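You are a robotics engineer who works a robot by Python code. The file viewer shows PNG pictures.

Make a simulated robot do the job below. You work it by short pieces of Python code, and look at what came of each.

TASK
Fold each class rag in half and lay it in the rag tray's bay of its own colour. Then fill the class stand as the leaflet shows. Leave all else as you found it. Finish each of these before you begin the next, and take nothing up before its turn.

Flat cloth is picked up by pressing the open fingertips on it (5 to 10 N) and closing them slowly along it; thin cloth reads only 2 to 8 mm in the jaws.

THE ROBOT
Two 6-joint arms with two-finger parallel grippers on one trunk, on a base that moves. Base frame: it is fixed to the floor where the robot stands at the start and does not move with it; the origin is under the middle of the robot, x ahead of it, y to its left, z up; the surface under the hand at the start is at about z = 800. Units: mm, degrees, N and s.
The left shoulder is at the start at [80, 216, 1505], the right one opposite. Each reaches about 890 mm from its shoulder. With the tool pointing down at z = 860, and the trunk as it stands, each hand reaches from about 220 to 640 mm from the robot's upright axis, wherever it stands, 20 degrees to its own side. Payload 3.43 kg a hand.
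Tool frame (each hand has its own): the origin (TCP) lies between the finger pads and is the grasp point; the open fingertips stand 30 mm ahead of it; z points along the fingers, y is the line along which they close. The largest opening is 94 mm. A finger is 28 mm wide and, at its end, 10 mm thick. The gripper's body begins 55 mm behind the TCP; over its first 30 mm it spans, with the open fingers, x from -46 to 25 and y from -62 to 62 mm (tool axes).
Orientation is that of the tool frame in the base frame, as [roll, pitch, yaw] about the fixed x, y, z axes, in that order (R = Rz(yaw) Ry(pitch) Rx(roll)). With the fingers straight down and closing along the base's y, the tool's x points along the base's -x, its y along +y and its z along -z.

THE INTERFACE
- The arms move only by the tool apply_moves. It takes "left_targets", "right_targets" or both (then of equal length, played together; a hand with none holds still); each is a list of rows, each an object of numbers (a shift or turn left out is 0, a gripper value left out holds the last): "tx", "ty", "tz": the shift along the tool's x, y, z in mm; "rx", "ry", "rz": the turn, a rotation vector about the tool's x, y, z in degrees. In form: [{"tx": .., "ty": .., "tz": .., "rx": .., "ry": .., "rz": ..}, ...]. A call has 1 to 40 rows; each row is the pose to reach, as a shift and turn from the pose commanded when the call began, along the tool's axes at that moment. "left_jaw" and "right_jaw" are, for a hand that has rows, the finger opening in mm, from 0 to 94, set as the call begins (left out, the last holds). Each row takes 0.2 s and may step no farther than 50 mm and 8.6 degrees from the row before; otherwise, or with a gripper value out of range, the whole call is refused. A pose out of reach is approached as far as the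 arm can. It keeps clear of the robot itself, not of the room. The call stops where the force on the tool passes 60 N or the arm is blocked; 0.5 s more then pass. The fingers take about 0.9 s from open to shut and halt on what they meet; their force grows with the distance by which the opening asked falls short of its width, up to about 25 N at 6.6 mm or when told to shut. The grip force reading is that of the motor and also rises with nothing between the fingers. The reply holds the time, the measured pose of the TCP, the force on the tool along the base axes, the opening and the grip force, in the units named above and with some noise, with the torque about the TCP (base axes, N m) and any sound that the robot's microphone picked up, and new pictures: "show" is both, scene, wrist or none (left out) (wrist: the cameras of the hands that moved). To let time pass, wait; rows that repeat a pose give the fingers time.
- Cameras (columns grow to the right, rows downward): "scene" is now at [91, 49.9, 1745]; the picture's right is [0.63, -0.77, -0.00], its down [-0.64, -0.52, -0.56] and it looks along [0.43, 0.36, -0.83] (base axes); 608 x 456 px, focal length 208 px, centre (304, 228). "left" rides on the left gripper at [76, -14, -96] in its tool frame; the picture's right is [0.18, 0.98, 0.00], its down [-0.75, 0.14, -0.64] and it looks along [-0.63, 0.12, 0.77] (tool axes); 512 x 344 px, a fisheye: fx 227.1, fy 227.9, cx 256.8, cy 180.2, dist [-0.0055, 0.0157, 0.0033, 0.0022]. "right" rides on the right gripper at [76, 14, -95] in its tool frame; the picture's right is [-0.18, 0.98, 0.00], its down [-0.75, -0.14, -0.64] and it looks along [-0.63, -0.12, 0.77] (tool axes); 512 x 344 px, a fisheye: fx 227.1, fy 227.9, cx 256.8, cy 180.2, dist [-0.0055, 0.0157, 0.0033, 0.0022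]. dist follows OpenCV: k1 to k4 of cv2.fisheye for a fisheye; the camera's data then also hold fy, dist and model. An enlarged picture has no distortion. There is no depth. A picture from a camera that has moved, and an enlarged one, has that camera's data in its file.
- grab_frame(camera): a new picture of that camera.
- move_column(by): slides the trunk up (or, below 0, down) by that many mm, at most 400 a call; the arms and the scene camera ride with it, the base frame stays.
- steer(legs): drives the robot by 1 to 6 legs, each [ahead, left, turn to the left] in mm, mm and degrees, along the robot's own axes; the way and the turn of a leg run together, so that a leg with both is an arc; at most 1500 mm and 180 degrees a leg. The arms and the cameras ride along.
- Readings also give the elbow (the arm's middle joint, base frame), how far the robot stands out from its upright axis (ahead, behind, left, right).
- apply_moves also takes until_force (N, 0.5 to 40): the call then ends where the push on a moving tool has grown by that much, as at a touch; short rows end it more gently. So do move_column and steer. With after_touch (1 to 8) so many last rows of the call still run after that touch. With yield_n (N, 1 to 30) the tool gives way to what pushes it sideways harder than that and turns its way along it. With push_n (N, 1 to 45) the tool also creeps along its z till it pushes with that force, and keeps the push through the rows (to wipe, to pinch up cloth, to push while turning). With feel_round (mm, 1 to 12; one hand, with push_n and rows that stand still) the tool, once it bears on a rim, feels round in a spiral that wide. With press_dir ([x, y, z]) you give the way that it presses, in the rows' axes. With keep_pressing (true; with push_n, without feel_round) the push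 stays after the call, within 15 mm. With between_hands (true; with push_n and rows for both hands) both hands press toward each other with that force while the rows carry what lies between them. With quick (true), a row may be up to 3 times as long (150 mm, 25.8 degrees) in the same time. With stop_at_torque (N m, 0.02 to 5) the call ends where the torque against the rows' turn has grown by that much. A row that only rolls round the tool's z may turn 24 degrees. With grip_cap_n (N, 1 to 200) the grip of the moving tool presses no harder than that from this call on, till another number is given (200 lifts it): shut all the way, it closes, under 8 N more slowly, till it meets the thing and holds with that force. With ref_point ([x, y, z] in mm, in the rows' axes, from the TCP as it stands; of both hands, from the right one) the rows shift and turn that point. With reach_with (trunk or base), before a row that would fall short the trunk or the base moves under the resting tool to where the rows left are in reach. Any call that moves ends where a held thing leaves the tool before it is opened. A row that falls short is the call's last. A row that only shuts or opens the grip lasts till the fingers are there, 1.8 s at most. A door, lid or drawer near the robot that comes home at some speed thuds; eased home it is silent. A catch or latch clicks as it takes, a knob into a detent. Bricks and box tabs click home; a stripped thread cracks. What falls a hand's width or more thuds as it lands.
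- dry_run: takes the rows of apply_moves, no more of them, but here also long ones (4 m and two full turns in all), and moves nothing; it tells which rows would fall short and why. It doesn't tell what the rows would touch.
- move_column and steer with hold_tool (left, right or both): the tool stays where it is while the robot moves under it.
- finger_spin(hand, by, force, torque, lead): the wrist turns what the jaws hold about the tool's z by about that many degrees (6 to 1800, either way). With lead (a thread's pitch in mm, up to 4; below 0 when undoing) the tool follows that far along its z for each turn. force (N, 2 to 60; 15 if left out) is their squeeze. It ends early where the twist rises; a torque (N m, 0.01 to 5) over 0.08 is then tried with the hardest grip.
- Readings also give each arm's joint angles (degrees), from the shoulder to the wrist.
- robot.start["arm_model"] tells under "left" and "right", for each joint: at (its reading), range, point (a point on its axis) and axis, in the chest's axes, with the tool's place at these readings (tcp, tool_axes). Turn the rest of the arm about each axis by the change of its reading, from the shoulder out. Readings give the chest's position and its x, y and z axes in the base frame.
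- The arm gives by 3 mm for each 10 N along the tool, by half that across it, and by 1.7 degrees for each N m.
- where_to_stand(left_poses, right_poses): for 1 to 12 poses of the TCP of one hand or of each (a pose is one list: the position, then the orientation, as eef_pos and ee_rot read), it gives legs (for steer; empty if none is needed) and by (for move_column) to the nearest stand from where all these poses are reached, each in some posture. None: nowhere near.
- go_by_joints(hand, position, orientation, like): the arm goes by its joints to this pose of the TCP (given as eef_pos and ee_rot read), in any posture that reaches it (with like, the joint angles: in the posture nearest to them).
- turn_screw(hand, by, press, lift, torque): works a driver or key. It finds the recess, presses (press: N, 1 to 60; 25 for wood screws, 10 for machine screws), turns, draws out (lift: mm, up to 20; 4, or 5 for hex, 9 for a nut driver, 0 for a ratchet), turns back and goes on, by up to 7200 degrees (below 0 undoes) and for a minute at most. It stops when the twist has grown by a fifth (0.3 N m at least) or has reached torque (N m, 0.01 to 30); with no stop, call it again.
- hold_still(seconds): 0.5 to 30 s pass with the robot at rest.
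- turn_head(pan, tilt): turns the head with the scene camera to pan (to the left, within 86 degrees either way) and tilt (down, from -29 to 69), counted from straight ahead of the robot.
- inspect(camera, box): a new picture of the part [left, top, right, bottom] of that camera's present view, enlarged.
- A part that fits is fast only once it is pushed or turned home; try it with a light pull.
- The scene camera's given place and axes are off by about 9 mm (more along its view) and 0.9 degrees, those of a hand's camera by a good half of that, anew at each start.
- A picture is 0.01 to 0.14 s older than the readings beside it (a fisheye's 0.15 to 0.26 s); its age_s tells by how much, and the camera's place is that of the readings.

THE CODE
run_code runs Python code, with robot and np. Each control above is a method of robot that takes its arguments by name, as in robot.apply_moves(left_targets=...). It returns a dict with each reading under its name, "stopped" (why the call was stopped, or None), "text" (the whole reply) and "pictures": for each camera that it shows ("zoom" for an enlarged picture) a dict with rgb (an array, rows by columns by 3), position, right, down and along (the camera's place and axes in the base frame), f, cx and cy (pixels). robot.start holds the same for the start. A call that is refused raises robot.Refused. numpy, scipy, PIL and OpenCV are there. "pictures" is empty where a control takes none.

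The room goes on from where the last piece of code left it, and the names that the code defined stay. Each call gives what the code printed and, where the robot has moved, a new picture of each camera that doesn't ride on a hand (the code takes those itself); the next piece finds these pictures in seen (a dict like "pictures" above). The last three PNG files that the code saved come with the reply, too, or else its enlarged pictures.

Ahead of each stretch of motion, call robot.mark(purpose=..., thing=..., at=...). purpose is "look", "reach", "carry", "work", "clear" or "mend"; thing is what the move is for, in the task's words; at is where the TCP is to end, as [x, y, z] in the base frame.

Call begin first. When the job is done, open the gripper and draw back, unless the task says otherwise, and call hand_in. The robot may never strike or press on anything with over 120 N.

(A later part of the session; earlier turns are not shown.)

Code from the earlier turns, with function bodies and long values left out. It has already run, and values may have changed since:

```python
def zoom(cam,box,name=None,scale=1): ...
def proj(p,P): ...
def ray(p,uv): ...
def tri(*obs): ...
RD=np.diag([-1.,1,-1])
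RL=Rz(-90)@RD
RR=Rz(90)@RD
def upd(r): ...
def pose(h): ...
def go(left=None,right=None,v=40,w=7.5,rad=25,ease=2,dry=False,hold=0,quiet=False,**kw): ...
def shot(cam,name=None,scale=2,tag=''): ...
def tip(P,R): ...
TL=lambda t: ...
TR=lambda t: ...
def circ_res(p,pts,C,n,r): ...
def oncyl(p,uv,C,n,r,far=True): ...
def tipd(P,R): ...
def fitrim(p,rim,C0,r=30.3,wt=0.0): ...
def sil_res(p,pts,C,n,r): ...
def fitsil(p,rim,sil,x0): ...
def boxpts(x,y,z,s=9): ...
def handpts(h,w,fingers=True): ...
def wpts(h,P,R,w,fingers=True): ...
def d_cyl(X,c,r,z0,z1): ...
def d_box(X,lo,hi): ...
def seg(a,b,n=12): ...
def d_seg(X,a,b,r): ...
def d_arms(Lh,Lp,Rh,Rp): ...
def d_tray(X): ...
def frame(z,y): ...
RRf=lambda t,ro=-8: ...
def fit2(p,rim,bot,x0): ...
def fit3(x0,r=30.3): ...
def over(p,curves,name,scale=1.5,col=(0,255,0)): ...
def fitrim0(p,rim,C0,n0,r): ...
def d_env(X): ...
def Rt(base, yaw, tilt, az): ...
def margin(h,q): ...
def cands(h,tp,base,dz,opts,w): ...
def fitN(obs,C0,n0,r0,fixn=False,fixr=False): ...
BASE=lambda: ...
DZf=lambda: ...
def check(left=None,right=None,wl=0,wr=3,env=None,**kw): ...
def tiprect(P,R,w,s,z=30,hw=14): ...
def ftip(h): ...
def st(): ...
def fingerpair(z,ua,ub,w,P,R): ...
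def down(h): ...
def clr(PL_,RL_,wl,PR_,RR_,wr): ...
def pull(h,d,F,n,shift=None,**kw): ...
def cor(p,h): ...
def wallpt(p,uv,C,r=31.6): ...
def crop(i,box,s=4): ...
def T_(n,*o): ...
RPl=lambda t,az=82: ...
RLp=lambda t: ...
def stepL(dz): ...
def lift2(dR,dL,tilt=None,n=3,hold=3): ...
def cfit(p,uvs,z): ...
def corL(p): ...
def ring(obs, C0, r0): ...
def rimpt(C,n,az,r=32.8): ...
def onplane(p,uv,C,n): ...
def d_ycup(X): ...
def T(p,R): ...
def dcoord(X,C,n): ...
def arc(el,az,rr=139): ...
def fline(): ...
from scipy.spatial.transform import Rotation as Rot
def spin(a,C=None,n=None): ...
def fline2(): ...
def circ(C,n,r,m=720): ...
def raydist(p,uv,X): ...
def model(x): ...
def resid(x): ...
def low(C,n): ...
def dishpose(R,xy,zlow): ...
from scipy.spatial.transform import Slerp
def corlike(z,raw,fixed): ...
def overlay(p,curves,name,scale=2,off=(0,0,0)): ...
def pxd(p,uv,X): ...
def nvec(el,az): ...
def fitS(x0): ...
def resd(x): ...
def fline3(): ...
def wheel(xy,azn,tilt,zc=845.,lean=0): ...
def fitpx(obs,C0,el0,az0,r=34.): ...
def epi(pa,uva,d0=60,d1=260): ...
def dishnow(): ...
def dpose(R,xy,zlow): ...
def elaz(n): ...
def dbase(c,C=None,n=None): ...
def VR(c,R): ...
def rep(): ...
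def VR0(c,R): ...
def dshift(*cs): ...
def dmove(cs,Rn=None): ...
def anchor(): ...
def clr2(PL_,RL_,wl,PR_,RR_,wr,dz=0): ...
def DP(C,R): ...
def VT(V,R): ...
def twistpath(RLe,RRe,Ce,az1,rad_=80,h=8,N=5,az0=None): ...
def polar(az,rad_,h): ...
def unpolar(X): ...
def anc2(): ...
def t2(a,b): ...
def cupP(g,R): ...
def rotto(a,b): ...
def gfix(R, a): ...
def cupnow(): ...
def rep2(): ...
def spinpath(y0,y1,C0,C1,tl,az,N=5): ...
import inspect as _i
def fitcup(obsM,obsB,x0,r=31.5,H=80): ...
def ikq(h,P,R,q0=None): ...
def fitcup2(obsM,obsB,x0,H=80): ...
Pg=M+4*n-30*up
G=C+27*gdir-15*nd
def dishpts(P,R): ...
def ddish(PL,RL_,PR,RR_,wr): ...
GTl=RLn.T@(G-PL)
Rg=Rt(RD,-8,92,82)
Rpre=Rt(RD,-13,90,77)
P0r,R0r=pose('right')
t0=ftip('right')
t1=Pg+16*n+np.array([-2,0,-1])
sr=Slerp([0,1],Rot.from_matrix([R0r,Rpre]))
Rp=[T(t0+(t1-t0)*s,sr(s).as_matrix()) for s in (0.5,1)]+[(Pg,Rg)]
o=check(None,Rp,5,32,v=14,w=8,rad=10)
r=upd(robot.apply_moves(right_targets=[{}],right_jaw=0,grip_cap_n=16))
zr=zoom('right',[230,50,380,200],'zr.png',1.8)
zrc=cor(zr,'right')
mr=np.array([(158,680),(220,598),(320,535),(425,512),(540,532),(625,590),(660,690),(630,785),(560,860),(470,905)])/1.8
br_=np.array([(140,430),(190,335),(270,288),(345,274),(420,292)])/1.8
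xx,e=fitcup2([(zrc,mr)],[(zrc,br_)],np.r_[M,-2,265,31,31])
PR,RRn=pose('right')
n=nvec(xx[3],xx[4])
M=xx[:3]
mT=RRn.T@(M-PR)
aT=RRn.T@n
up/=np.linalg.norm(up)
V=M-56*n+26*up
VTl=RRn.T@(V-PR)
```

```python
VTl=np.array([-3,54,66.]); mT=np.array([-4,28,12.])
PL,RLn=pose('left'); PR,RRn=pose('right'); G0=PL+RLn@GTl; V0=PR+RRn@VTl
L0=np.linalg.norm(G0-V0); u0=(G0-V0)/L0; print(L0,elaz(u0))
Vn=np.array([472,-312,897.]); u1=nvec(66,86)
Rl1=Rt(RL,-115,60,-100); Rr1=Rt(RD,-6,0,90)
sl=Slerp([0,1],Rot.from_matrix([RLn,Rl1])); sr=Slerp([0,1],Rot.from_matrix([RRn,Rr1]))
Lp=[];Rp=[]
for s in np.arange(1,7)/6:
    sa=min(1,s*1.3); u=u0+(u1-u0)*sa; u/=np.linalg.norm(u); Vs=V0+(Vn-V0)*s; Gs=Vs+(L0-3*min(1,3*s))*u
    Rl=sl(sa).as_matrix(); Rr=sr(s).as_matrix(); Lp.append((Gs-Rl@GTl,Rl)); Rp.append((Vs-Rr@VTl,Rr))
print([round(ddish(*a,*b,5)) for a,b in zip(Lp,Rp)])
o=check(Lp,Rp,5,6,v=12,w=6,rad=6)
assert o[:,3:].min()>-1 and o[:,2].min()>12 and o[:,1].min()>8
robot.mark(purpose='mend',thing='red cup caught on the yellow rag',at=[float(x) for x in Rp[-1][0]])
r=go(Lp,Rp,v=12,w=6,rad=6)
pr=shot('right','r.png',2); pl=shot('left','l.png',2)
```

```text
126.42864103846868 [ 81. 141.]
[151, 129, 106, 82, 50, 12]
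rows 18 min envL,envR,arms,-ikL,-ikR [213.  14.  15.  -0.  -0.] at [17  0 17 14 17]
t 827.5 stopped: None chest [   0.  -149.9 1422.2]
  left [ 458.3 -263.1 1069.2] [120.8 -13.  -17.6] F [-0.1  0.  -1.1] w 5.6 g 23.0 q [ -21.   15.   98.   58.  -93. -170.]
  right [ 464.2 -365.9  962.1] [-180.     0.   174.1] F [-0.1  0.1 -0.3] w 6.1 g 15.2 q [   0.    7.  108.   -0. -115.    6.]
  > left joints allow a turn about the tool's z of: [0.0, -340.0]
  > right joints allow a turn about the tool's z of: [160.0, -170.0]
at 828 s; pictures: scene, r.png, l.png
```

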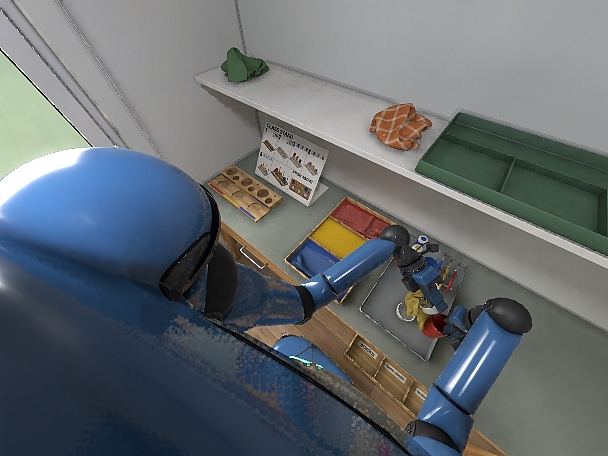

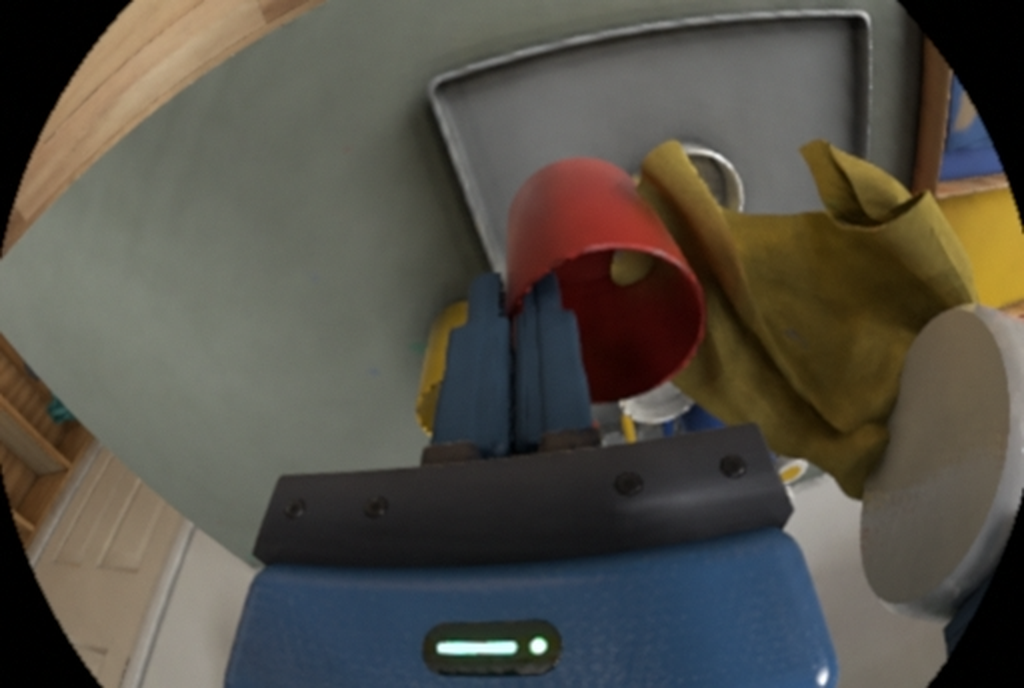

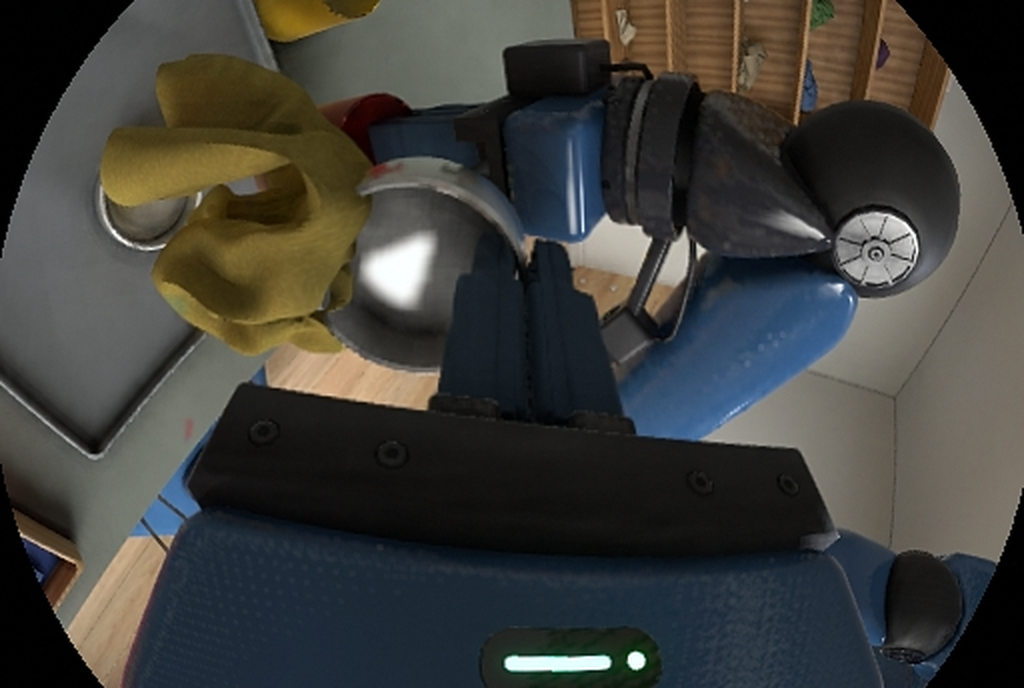

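```python
PR,RRn=pose('right'); PL,RLn=pose('left')
print([round(ddish(PL,RLn,PR-[0,0,d],RRn,5)) for d in (0,20,40,60,70)])
Rp=[(PR-[0,0,58],RRn)]
o=check(None,Rp,5,6,v=6,w=6)
assert o[:,3:].min()>-1 and o[:,2].min()>8
robot.mark(purpose='mend',thing='red cup caught on the yellow rag',at=[float(x) for x in Rp[-1][0]])
r=go(None,Rp,v=6,w=6,ease=1,until_force=4)
pr=shot('right','r.png',2)
```

```text
[12, 18, 22, 31, 31]
rows 12 min envL,envR,arms,-ikL,-ikR [212.  67.  16.  -0.  -0.] at [ 0 11  3  0  6]
t 830.9 stopped: None chest [  -0.1 -150.  1422.2]
  left [ 458.2 -263.2 1069.3] [120.8 -13.  -17.6] F [ 0.5 -0.2 -1.7] w 5.6 g 23.1 q [ -21.   15.   98.   58.  -93. -170.]
  right [ 464.1 -366.2  905.1] [180.    0.1 174.3] F [ 0.  -0.5 -0.9] w 6.1 g 15.0 q [   0.    5.  100.    0. -105.    6.]
  > right joints allow a turn about the tool's z of: [160.0, -170.0]
at 831 s; pictures: scene, r.png
```

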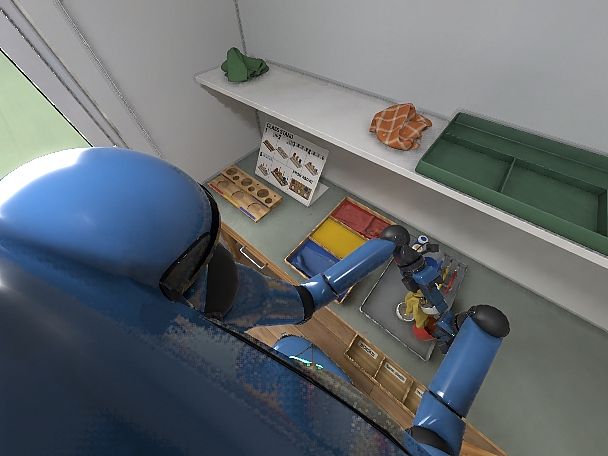

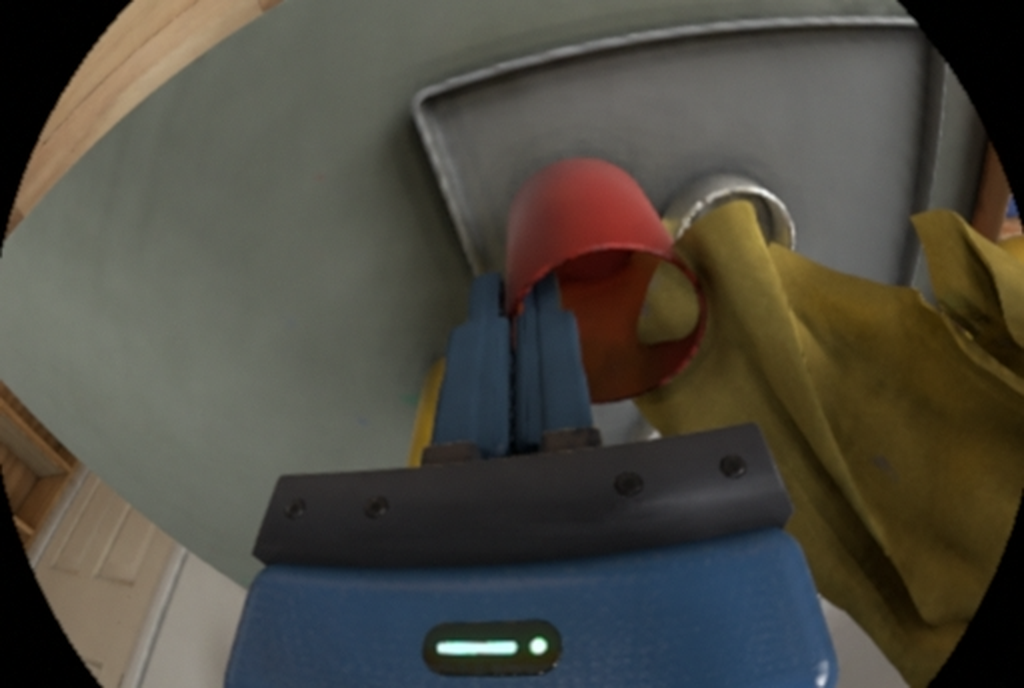

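```python
PR,RRn=pose('right'); PL,RLn=pose('left')
Lp=[(PL+[2,16,50],Rt(RL,-113,60,-102))]; Rp=[(PR-[0,0,6],RRn)]
o=check(Lp,Rp,5,6,v=6,w=6)
assert o[:,3:].min()>-1 and o[:,2].min()>8
robot.mark(purpose='mend',thing='red cup caught on the yellow rag',at=[float(x) for x in Lp[-1][0]])
r=go(Lp,Rp,v=6,w=6,ease=1,until_force=4)
pr=shot('right','r.png',2)
```

```text
rows 11 min envL,envR,arms,-ikL,-ikR [214.  66.  29.  -0.  -0.] at [ 0 10  3  2  0]
t 833.5 stopped: None chest [   0.  -150.1 1422.2]
  left [ 459.7 -245.6 1119.2] [120.5  -9.8 -17.5] F [-0.3 -0.3 -0.2] w 5.6 g 23.1 q [ -19.   18.  103.   61. -100. -161.]
  right [ 464.3 -364.6  899. ] [180.    0.1 174.3] F [-0.4  1.4 -0.4] w 6.1 g 14.4 q [   0.    5.   99.    0. -104.    6.]
  > left joints allow a turn about the tool's z of: [10.0, -330.0]
  > right joints allow a turn about the tool's z of: [160.0, -170.0]
at 834 s; pictures: scene, r.png
```

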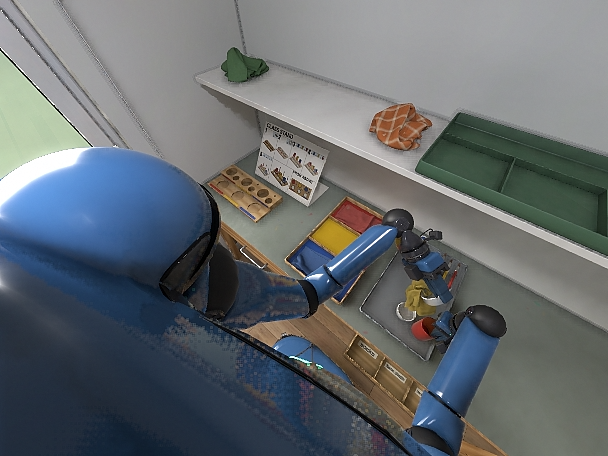

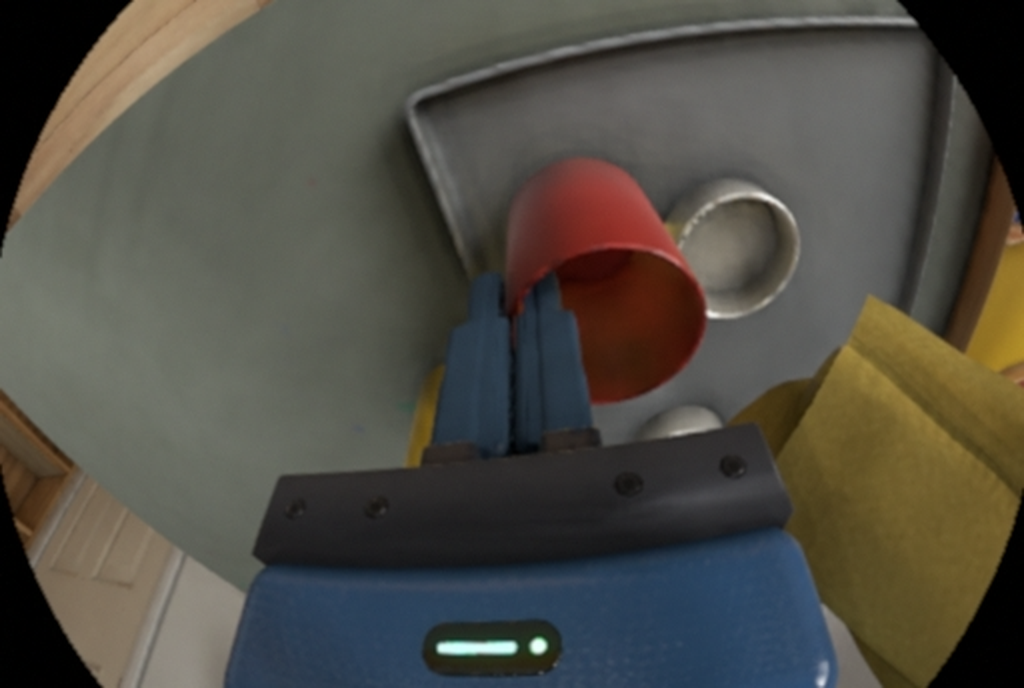

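```python
PR,RRn=pose('right')
robot.mark(purpose='mend',thing='red cup set back on the parts tray',at=[float(x) for x in PR-[0,0,4]])
r=upd(robot.apply_moves(right_targets=[{'tz':2.*i} for i in range(1,7)],until_force=2)); st()
assert r['stopped']
r=upd(robot.apply_moves(right_targets=[{}],right_jaw=24)); st()
PR,RRn=pose('right'); CRed=(PR+RRn@mT)[:2]; print('red cup',CRed)
pl=shot('left','l.png',2); zs=zoom('scene',[375,260,475,335],'zs.png',1.5)
```

```text
t 835.1 stopped in row 5 (right hand): the force on the tool changed by as much as was asked; the commanded pose now lies on the row's line, as far along as the tool got | L tip [ 454.2 -271.  1103.9] F [-0.6, 0.6, -1.7] w 5.6 | R tip [ 464.4 -365.7  861.5] F [-0.6, 0.1, 1.3] w 6.1
t 835.8 None | L tip [ 454.4 -271.  1104. ] F [1.0, 0.0, -0.4] w 5.6 | R tip [ 464.7 -365.8  861. ] F [-0.1, 0.5, -0.3] w 24.3
red cup [ 471.4 -338.3]
at 836 s; pictures: scene, l.png, zs.png
```

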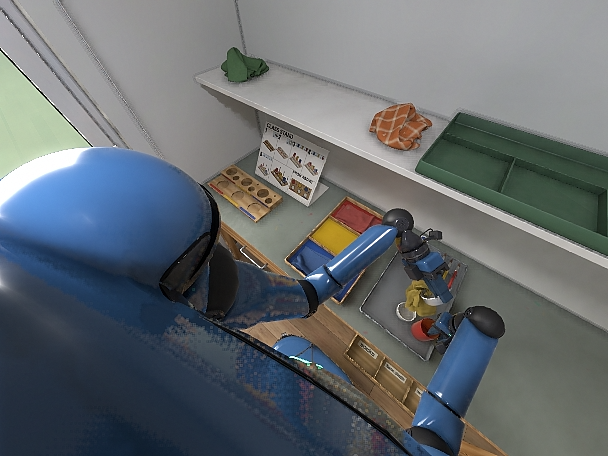

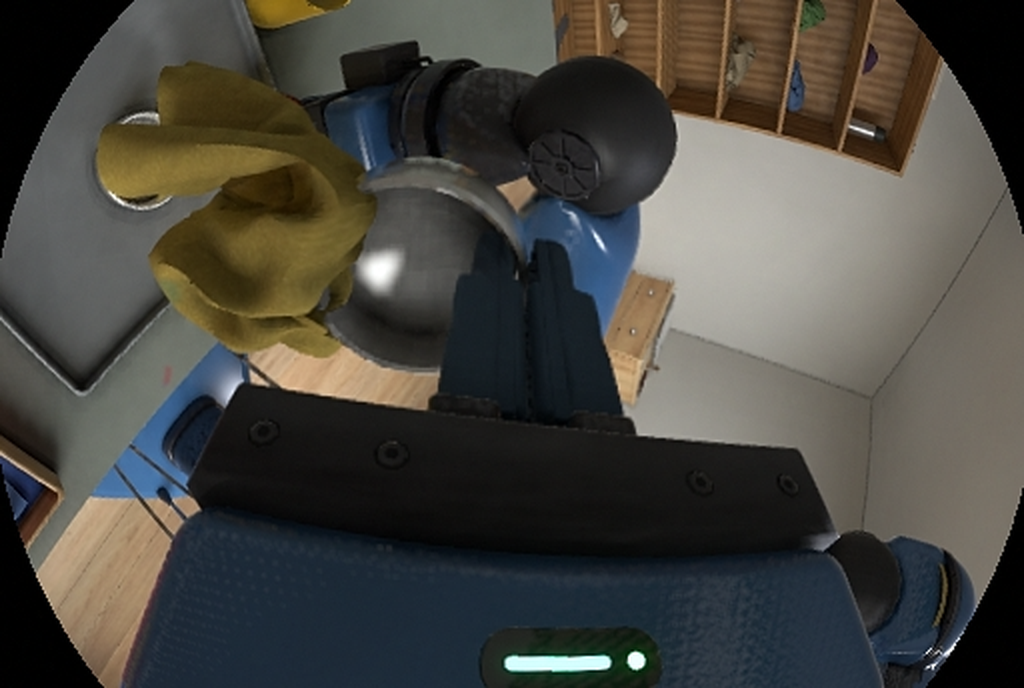

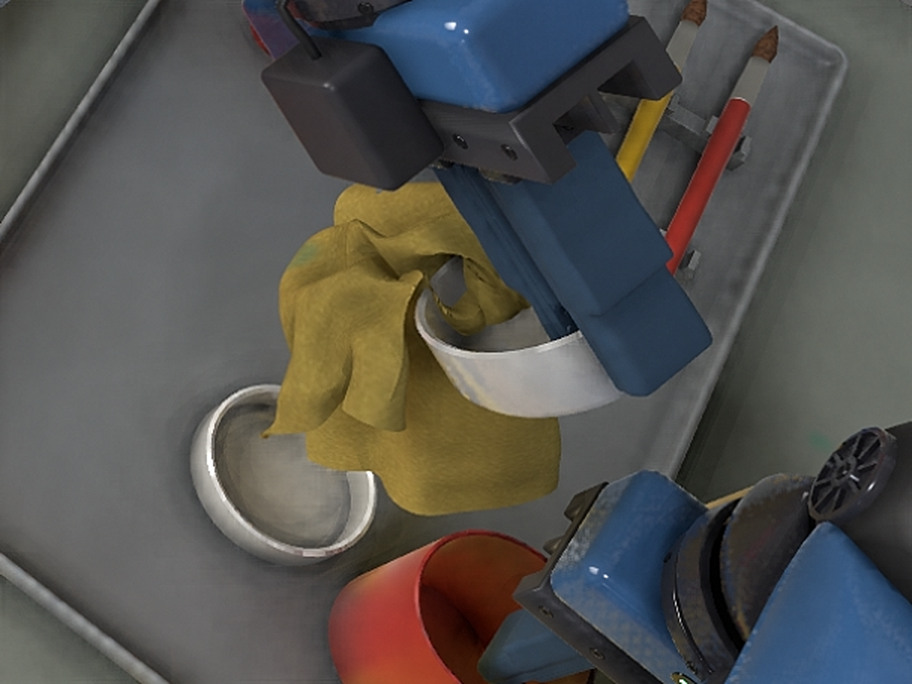

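```python
CYel=np.array([566,-427.]); CBl=np.array([692,-247.])
def d_env(X): return min(d_cyl(X,CBl,32,800,886),d_cyl(X,CYel,32,800,882),d_cyl(X,CRed,32,800,886),d_tray(X),d_box(X,(665,-205,800),(835,-155,870)),d_box(X,(660,-365,800),(840,-275,830)),d_box(X,(600,-1000,1268),(900,900,1400)),X[:,2].min()-804)
print(robot.start['arm_model']['left']['range'])
for C in [(540,-130,1130),(580,-130,1120),(600,-100,1100),(560,-60,1100)]:
  for (yw,tl,az) in [(-22,85,-12),(-35,85,-25),(-50,85,-40),(-35,75,-25)]:
    print(C,(yw,tl,az),ikq('left',*DP(C,Rt(RL,yw,tl,az))))
zl=zoom('left',[60,20,230,190],'zl.png',1.8)
```

```text
[[-107.0, 107.0], [-66.0, 124.0], [0.0, 0.0], [2.0, 147.0], [-164.0, 164.0], [-115.0, 115.0], [-172.0, 172.0]]
(540, -130, 1130) (-22, 85, -12) (array([-32.,  -6.,   0., 125., -33., -39., -71.]), 0.0)
(540, -130, 1130) (-35, 85, -25) (array([ -23.,   -7.,    0.,  126.,    4.,  -34., -103.]), 0.0)
(540, -130, 1130) (-50, 85, -40) (array([ -12.,   -5.,    0.,  124.,   43.,  -43., -137.]), 0.0)
(540, -130, 1130) (-35, 75, -25) (array([ -23.,   -3.,    0.,  129.,    2.,  -51., -102.]), 0.0)
(580, -130, 1120) (-22, 85, -12) (array([-29.,  -1.,   0., 118., -29., -35., -74.]), 0.0)
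(580, -130, 1120) (-35, 85, -25) (array([ -20.,   -2.,    0.,  119.,    9.,  -32., -108.]), 0.0)
(580, -130, 1120) (-50, 85, -40) (array([ -11.,    0.,    0.,  116.,   46.,  -42., -141.]), 0.0)
(580, -130, 1120) (-35, 75, -25) (array([ -20.,    2.,    0.,  121.,    6.,  -48., -105.]), 0.0)
(600, -100, 1100) (-22, 85, -12) (array([-23.,  -1.,   0., 114., -21., -30., -80.]), 0.0)
(600, -100, 1100) (-35, 85, -25) (array([ -14.,   -2.,    0.,  114.,   22.,  -30., -120.]), 0.0)
(600, -100, 1100) (-50, 85, -40) (array([  -6.,    1.,    0.,  111.,   55.,  -43., -150.]), 0.0)
(600, -100, 1100) (-35, 75, -25) (array([ -15.,    2.,    0.,  117.,   14.,  -45., -113.]), 0.0)
(560, -60, 1100) (-22, 85, -12) (array([-18.,  -9.,   0., 122., -13., -28., -88.]), 0.0)
(560, -60, 1100) (-35, 85, -25) (array([  -8.,   -9.,    0.,  122.,   32.,  -32., -130.]), 0.0)
(560, -60, 1100) (-50, 85, -40) (array([   1.,   -5.,    0.,  118.,   60.,  -49., -153.]), 0.0)
(560, -60, 1100) (-35, 75, -25) (array([  -9.,   -5.,    0.,  125.,   21.,  -47., -119.]), 0.0)
at 836 s; pictures: zl.png
```

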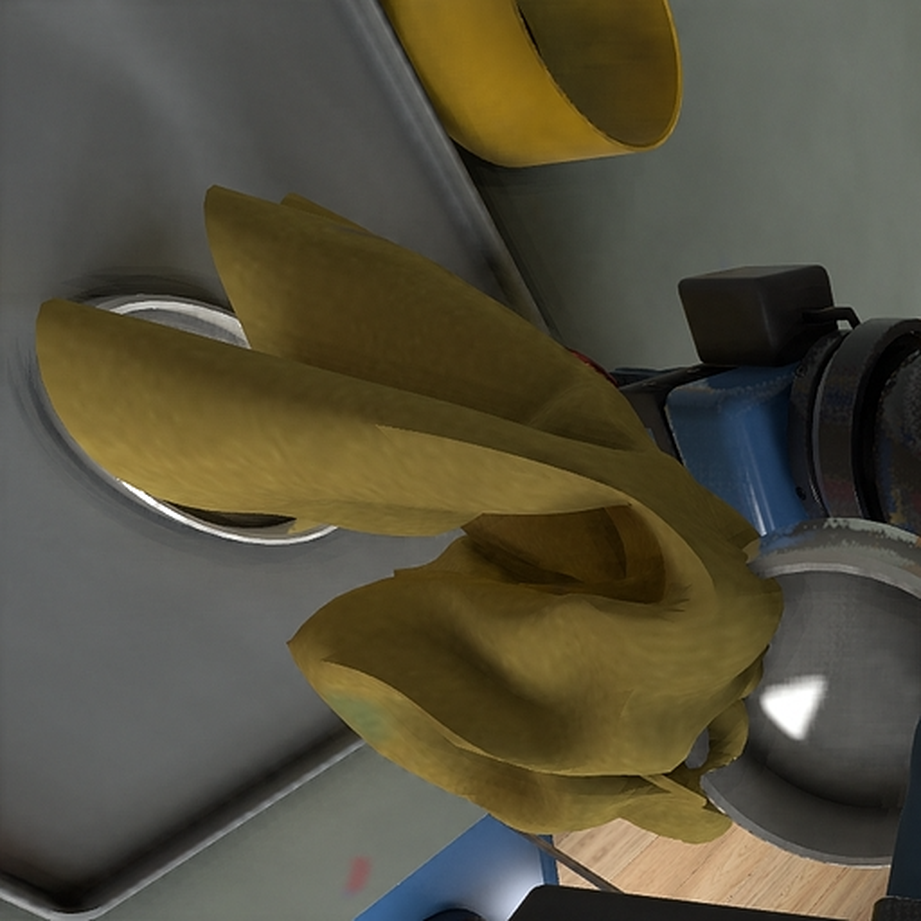

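```python
PR,RRn=pose('right'); PL,RLn=pose('left'); C0,_n=dishnow()
Rl1=Rt(RL,-32,88,-22); C1=np.array([565,-105,1122.])
Rr1=Rt(RR,-40,68,50); t1=np.array([440,-262,975.])
sl=Slerp([0,1],Rot.from_matrix([RLn,Rl1])); sr=Slerp([0,1],Rot.from_matrix([RRn,Rr1]))
t0=ftip('right')+[0,-2,52]
Lp=[DP(C0+(C1-C0)*s+np.array([0,0,18])*np.sin(np.pi*min(1,s*1.2)),sl(s).as_matrix()) for s in (0.22,0.48,0.74,1)]
Rp=[T(t0,RRn)]+[T(t0+(t1-t0)*s+np.array([-10,-10,10])*np.sin(np.pi*s),sr(s).as_matrix()) for s in (0.33,0.66,1)]
o=check(Lp,Rp,5,24,v=25,w=7,rad=12); print(o[:,1].round())
assert o[:,3:].min()>-1 and o[:,2].min()>15 and o[5:,1].min()>10
robot.mark(purpose='mend',thing='yellow rag caught in the dish',at=[float(x) for x in Rp[-1][0]])
r=go(Lp,Rp,v=25,w=7,rad=12,hold=1)
pr=shot('right','r.png',2); pl=shot('left','l.png',2)
```

```text
rows 17 min envL,envR,arms,-ikL,-ikR [ 71. -18.  43.  -0.  -0.] at [ 0  0  0 15 15]
[-18.  -6.  14.  29.  35.  40.  45.  49.  52.  56.  60.  64.  67.  70.  75.  79.  81.]
t 839.9 stopped: None chest [  -0.2 -149.9 1422.2]
  left [ 551.5 -107.8 1152.1] [ 91.8 -10.   67.5] F [ 0.1  0.1 -0.1] w 5.7 g 23.3 q [ -19.   -6.  122.    7.  -27. -106.]
  right [ 422.3 -282.5  987.1] [-179.6   67.8 -130. ] F [ 0.  -0.7  0.3] w 24.3 g 0.0 q [ 16. -20. 116.  64. -70. -75.]
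  > left joints allow a turn about the tool's z of: [60.0, -280.0]
  > right joints allow a turn about the tool's z of: [240.0, -90.0]
at 840 s; pictures: scene, r.png, l.png
```

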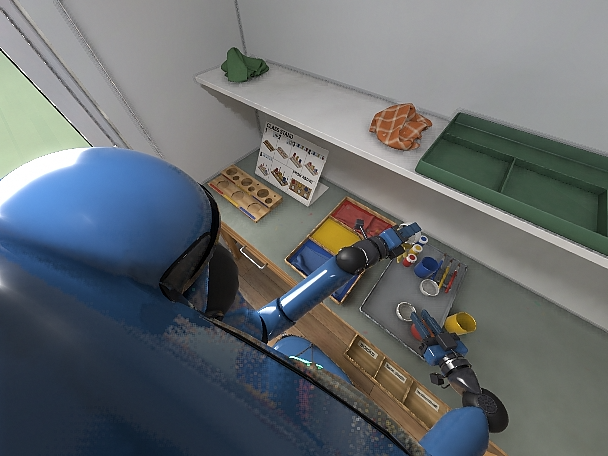

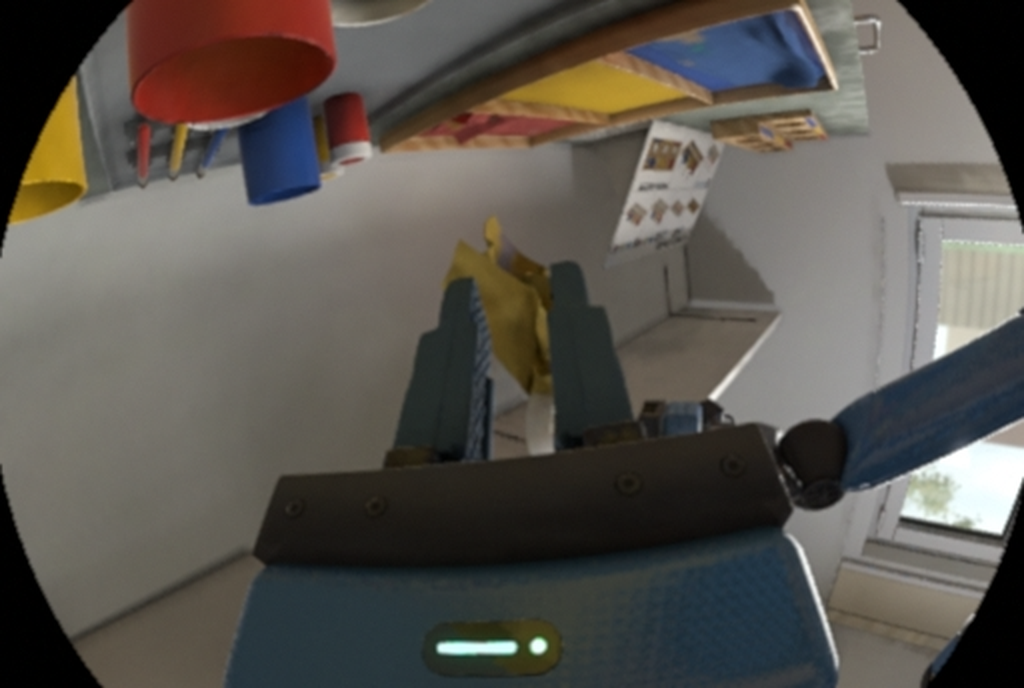

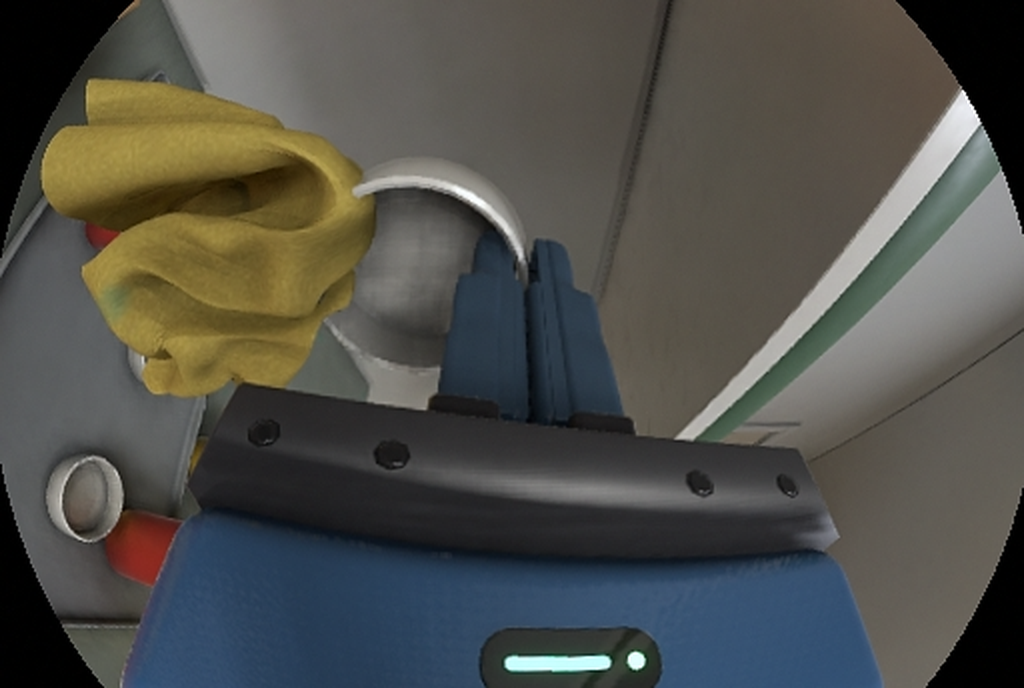

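```python
r=upd(robot.apply_moves(right_targets=[{}],right_jaw=70)); st()
zr=zoom('right',[195,95,325,225],'zr.png',1.8); zrc=cor(zr,'right')
zl=zoom('left',[15,25,200,210],'zl.png',1.8); zlc=cor(zl,'left')
zs=zoom('scene',[370,205,450,265],'zs.png',1.5)
```

```text
t 841.0 None | L tip [ 579.4 -119.2 1151.2] F [-0.5, 0.5, -0.3] w 5.7 | R tip [ 439.9 -261.7  975.6] F [0.6, -0.3, 0.7] w 70.3
at 841 s; pictures: scene, zr.png, zl.png, zs.png
```

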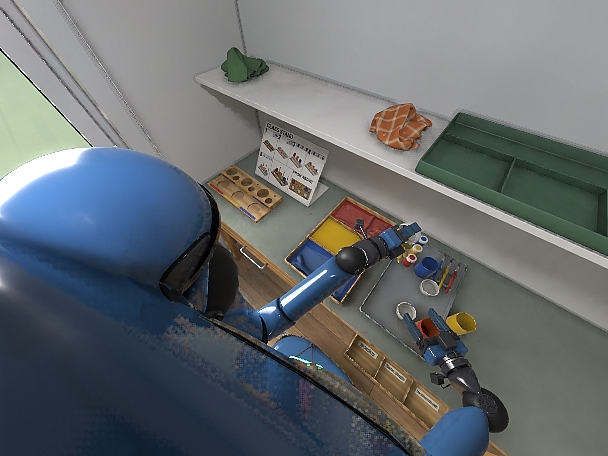

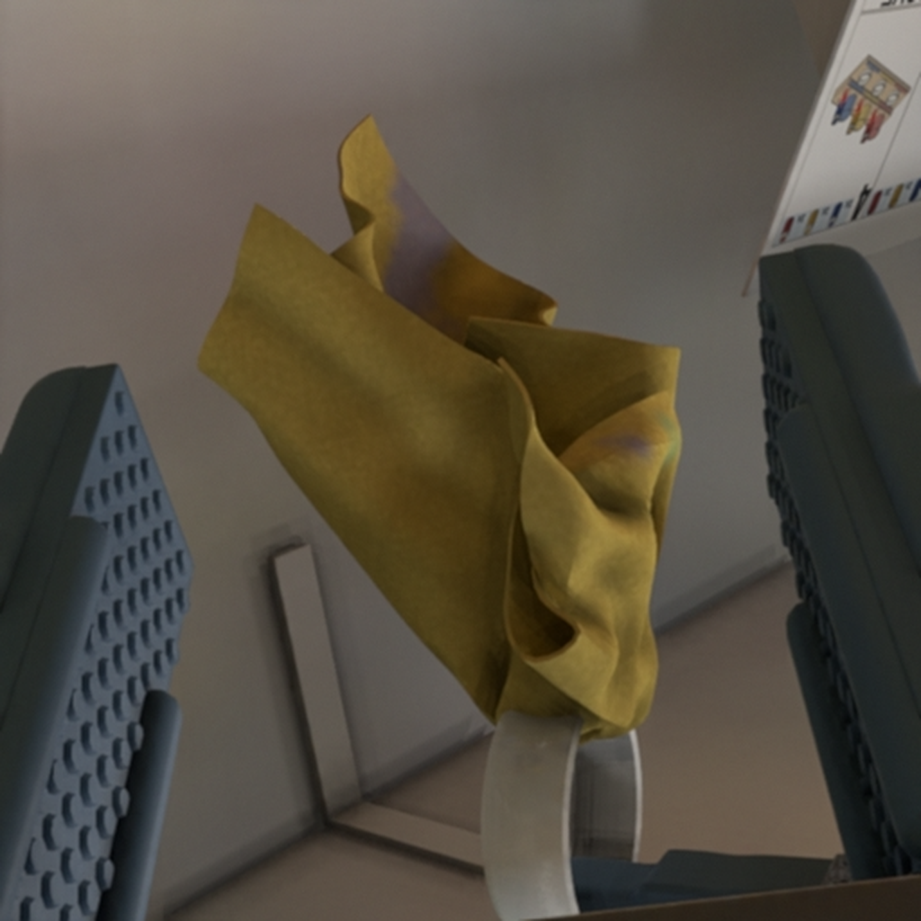

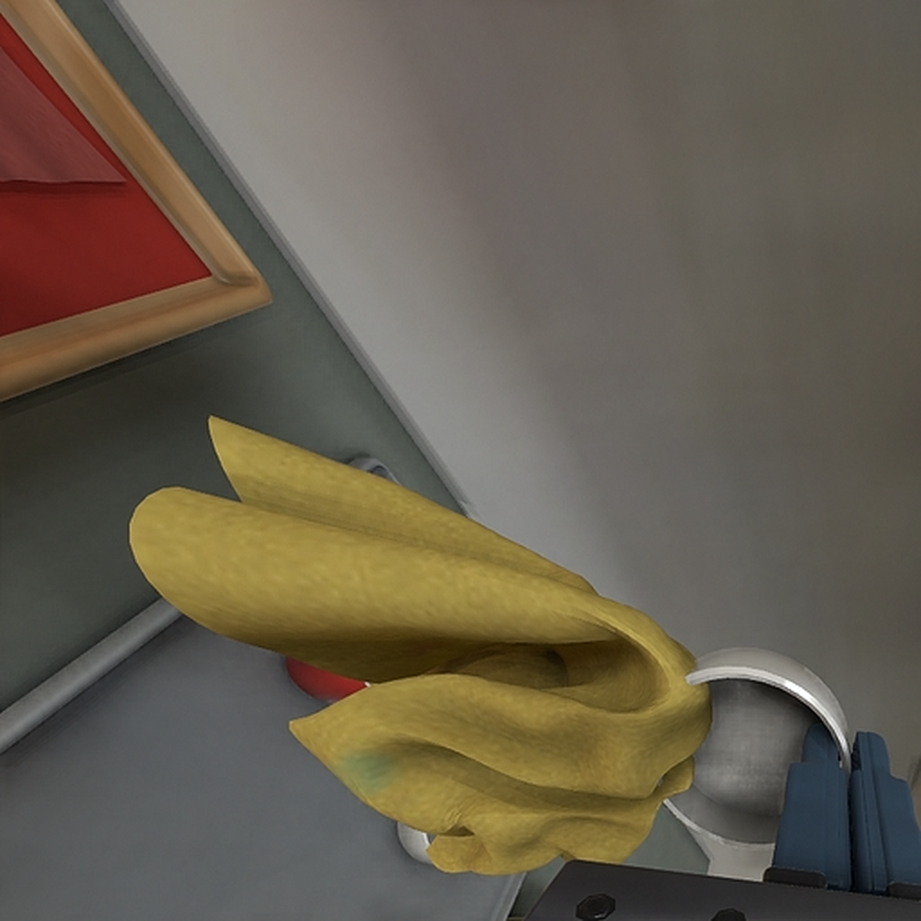

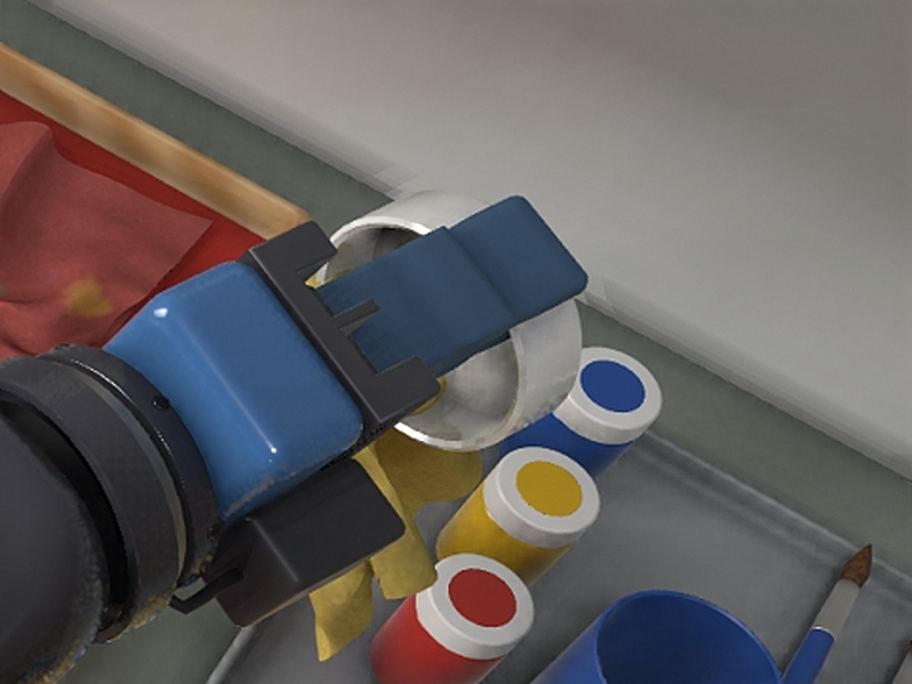

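```python
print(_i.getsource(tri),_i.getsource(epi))
A=lambda *u: np.array(u)/1.8
print('K3',tri([(zrc,A(680,348)),(zlc,A(290,720))]))
print('K4',tri([(zrc,A(500,360)),(zs,np.array([322,660])/1.5)]))
for nm,uv in (('K1',(370,115)),('K2a',(257,205)),('K2b',(198,362)),('K4',(500,360)),('e',(555,303)),('e2',(470,318))):
    d=ray(zrc,A(*uv)); d=d/np.linalg.norm(d); o_=np.array(zrc['position'])
    print(nm,[((o_+t*d).round().tolist(),(np.array(proj(zlc,o_+t*d))*1.8).round().tolist()) for t in (300,340,380,420)])
```

```text
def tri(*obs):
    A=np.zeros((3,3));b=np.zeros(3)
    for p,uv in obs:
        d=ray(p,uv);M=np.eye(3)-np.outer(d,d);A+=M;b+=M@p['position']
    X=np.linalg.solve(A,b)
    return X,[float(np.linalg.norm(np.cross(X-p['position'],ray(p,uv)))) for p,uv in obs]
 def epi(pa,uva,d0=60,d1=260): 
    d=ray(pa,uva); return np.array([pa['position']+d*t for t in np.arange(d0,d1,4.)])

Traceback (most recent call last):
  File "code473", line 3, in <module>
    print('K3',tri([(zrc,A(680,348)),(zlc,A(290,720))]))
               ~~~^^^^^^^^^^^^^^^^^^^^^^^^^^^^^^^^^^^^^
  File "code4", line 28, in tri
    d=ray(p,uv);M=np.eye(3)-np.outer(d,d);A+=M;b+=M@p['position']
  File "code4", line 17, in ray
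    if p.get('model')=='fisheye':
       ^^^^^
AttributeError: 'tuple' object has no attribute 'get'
at 841 s; pictures: none, as the robot has not moved
```

```python
print('K3',tri((zrc,A(680,348)),(zlc,A(290,720))))
print('K4',tri((zrc,A(500,360)),(zs,np.array([322,660])/1.5)))
for nm,uv in (('K1',(370,115)),('K2a',(257,205)),('K2b',(198,362)),('K4',(500,360)),('e',(555,303)),('e2',(470,318))):
    d=ray(zrc,A(*uv)); d=d/np.linalg.norm(d); o_=np.array(zrc['position'])
    print(nm,[((o_+t*d).round().tolist(),(np.array(proj(zlc,o_+t*d))*1.8).round().tolist()) for t in (270,300,340,380)])
PL,RLn=pose('left'); print('G',PL+RLn@GTl)
```

```text
K3 (array([ 556.6,  -76.6, 1009.2]), [6.72369732639789, 6.723697326397986])
K4 (array([ 536.6, -156.5,  991.3]), [2.263415396630318, 2.263415396630253])
K1 [([530.0, -183.0, 941.0], [370.0, 933.0]), ([552.0, -163.0, 941.0], [348.0, 871.0]), ([581.0, -135.0, 940.0], [315.0, 778.0]), ([610.0, -107.0, 939.0], [278.0, 671.0])]
K2a [([544.0, -200.0, 953.0], [444.0, 914.0]), ([568.0, -181.0, 953.0], [435.0, 856.0]), ([599.0, -156.0, 954.0], [423.0, 774.0]), ([630.0, -131.0, 955.0], [409.0, 685.0])]
K2b [([553.0, -213.0, 977.0], [518.0, 908.0]), ([577.0, -196.0, 980.0], [519.0, 854.0]), ([609.0, -173.0, 985.0], [521.0, 780.0]), ([642.0, -150.0, 989.0], [524.0, 701.0])]
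K4 [([517.0, -174.0, 986.0], [436.0, 962.0]), ([537.0, -153.0, 991.0], [423.0, 899.0]), ([565.0, -124.0, 997.0], [403.0, 800.0]), ([592.0, -95.0, 1002.0], [380.0, 681.0])]
e [([509.0, -166.0, 978.0], [385.0, 978.0]), ([529.0, -144.0, 982.0], [362.0, 912.0]), ([555.0, -113.0, 986.0], [324.0, 806.0]), ([581.0, -83.0, 991.0], [276.0, 673.0])]
e2 [([521.0, -176.0, 978.0], [426.0, 954.0]), ([541.0, -155.0, 982.0], [412.0, 890.0]), ([569.0, -126.0, 986.0], [390.0, 793.0]), ([597.0, -98.0, 991.0], [364.0, 677.0])]
G [ 579.7 -105.9 1095.6]
at 841 s; pictures: none, as the robot has not moved
```

```python
K4=np.array([537,-156,991.])
Rr1=Rt(RR,-42,78,48)
tp=K4-32*Rr1[:,2]+np.array([0,0,-2])
Rp=[T(tp,Rr1)]
o=check(None,Rp,5,44,v=25,w=7)
assert o[:,3:].min()>-1 and o[:,2].min()>15 and o[:,1].min()>10
robot.mark(purpose='mend',thing='corner of the yellow rag',at=[float(x) for x in Rp[-1][0]])
r=go(None,Rp,v=25,w=7,right_jaw=44)
zr1=zrc
zr=zoom('right',[190,90,340,240],'zr.png',1.8); zrc=cor(zr,'right')
zs=zoom('scene',[380,230,440,275],'zs.png',1.5)
```

```text
rows 7 min envL,envR,arms,-ikL,-ikR [100.  56.  98.  -0.  -0.] at [0 4 6 0 4]
t 843.3 stopped: None chest [  -0.2 -149.9 1422.2]
  left [ 551.5 -107.9 1152.1] [ 91.8 -10.   67.5] F [-0.1 -0.2 -0.8] w 5.7 g 23.0 q [ -19.   -6.  122.    7.  -27. -106.]
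  right [ 495.8 -200.3 1000.8] [ 179.8   78.2 -132.3] F [ 0.4 -0.8  0.4] w 43.6 g 0.0 q [ -3. -12. 105.  70. -47. -74.]
  > right joints allow a turn about the tool's z of: [240.0, -100.0]
at 843 s; pictures: scene, zr.png, zs.png
```

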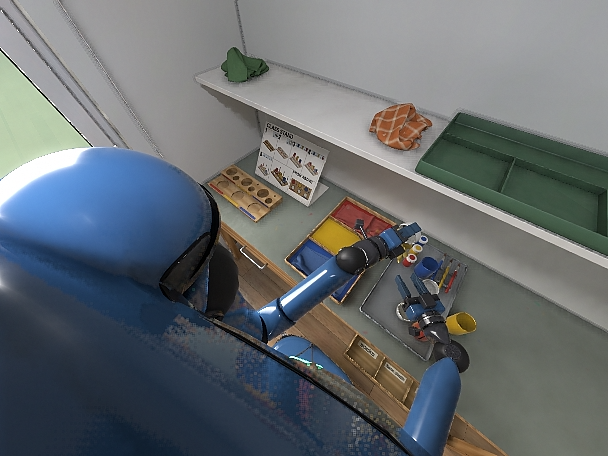

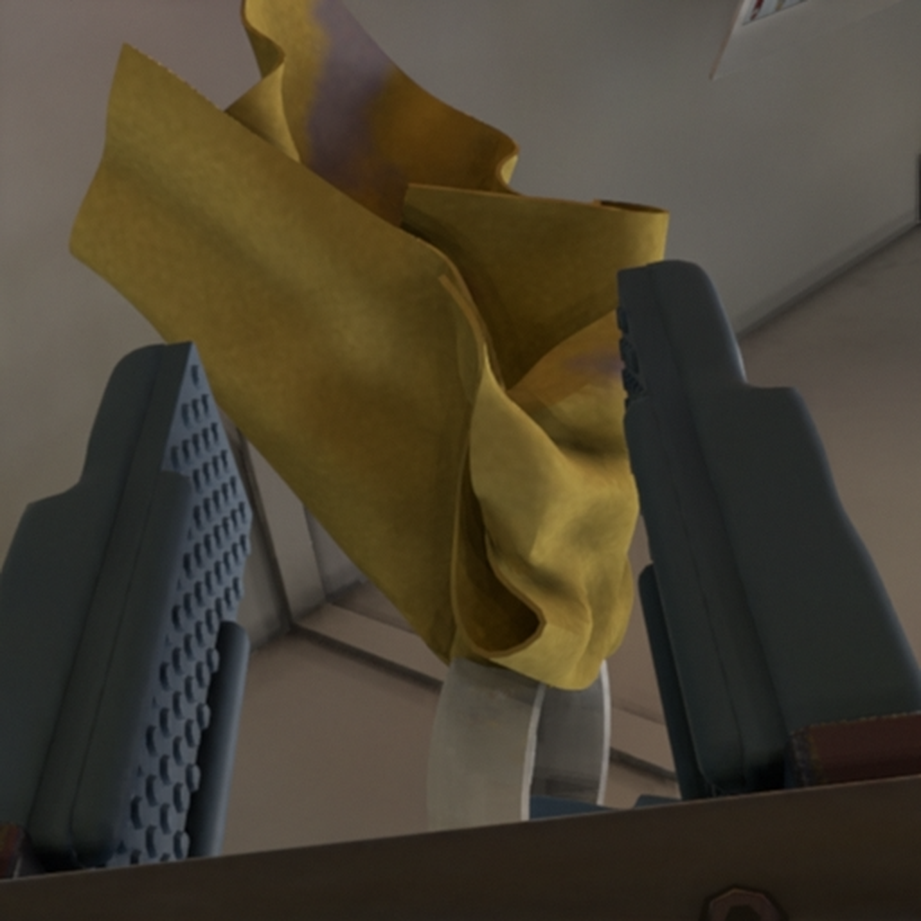

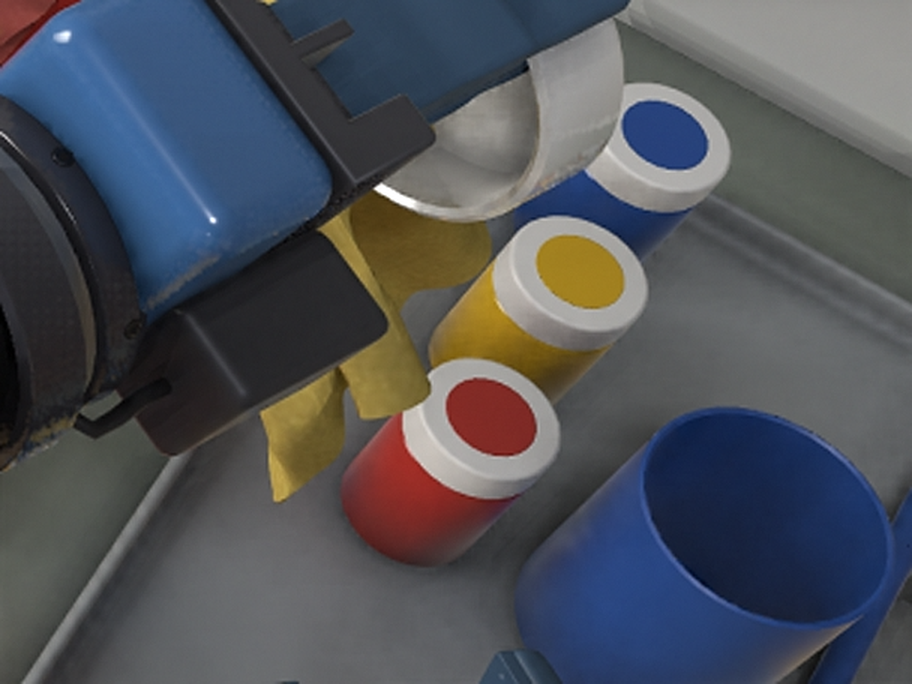

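```python
for nm,a,b in (('tip',(500,360),(440,275)),('K2a',(257,205),(125,45)),('K2b',(198,362),(70,247)),('e2',(470,318),(410,185)),('K3',(680,348),(668,213)),('fold',(543,440),(488,372)),('n',(525,657),(480,652))):
    print(nm,tri((zr1,A(*a)),(zrc,A(*b))))
PR,RRn=pose('right')
for sx in (-14,14):
  for sy in (-27,27):
    X=PR+RRn@np.array([sx,sy,30.]); print(sx,sy,(np.array(proj(zs,X))*1.5).round())
C,nd=dishnow()
overlay(zs,[(circ(C,nd,34,60),'red'),(epi(zrc,A(440,275),100,300),'blue'),(epi(zrc,A(488,372),100,300),'green')],'o1.png',1.5)
overlay(zrc,[(circ(C,nd,34,60),'red'),(epi(zs,np.array([278,500])/1.5,800,1050),'blue'),(epi(zs,np.array([360,418])/1.5,800,1050),'green')],'o2.png',1.8)
```

```text
tip (array([ 546.2, -142.2,  993. ]), [0.8492090113897109, 0.8492090113896221])
K2a (array([ 626.4, -133.2,  956.3]), [1.5019764516720997, 1.5019764516720884])
K2b (array([ 645.9, -146. ,  991.3]), [1.5507648740299582, 1.5507648740297466])
e2 (array([ 588.2, -105.2,  990.1]), [1.2038268480656522, 1.2038268480659284])
K3 (array([ 559.2,  -63.6, 1007. ]), [0.17089799130126082, 0.1708979913013342])
fold (array([ 547.4, -132.8, 1012.5]), [0.07844093134275588, 0.07844093134260051])
n (array([ 545.6, -149.2, 1056.6]), [1.2678671529041914, 1.2678671529041792])
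-14 -27 [457. 567.]
-14 27 [225. 601.]
14 -27 [417. 639.]
14 27 [191. 673.]
at 843 s; pictures: o1.png, o2.png
```

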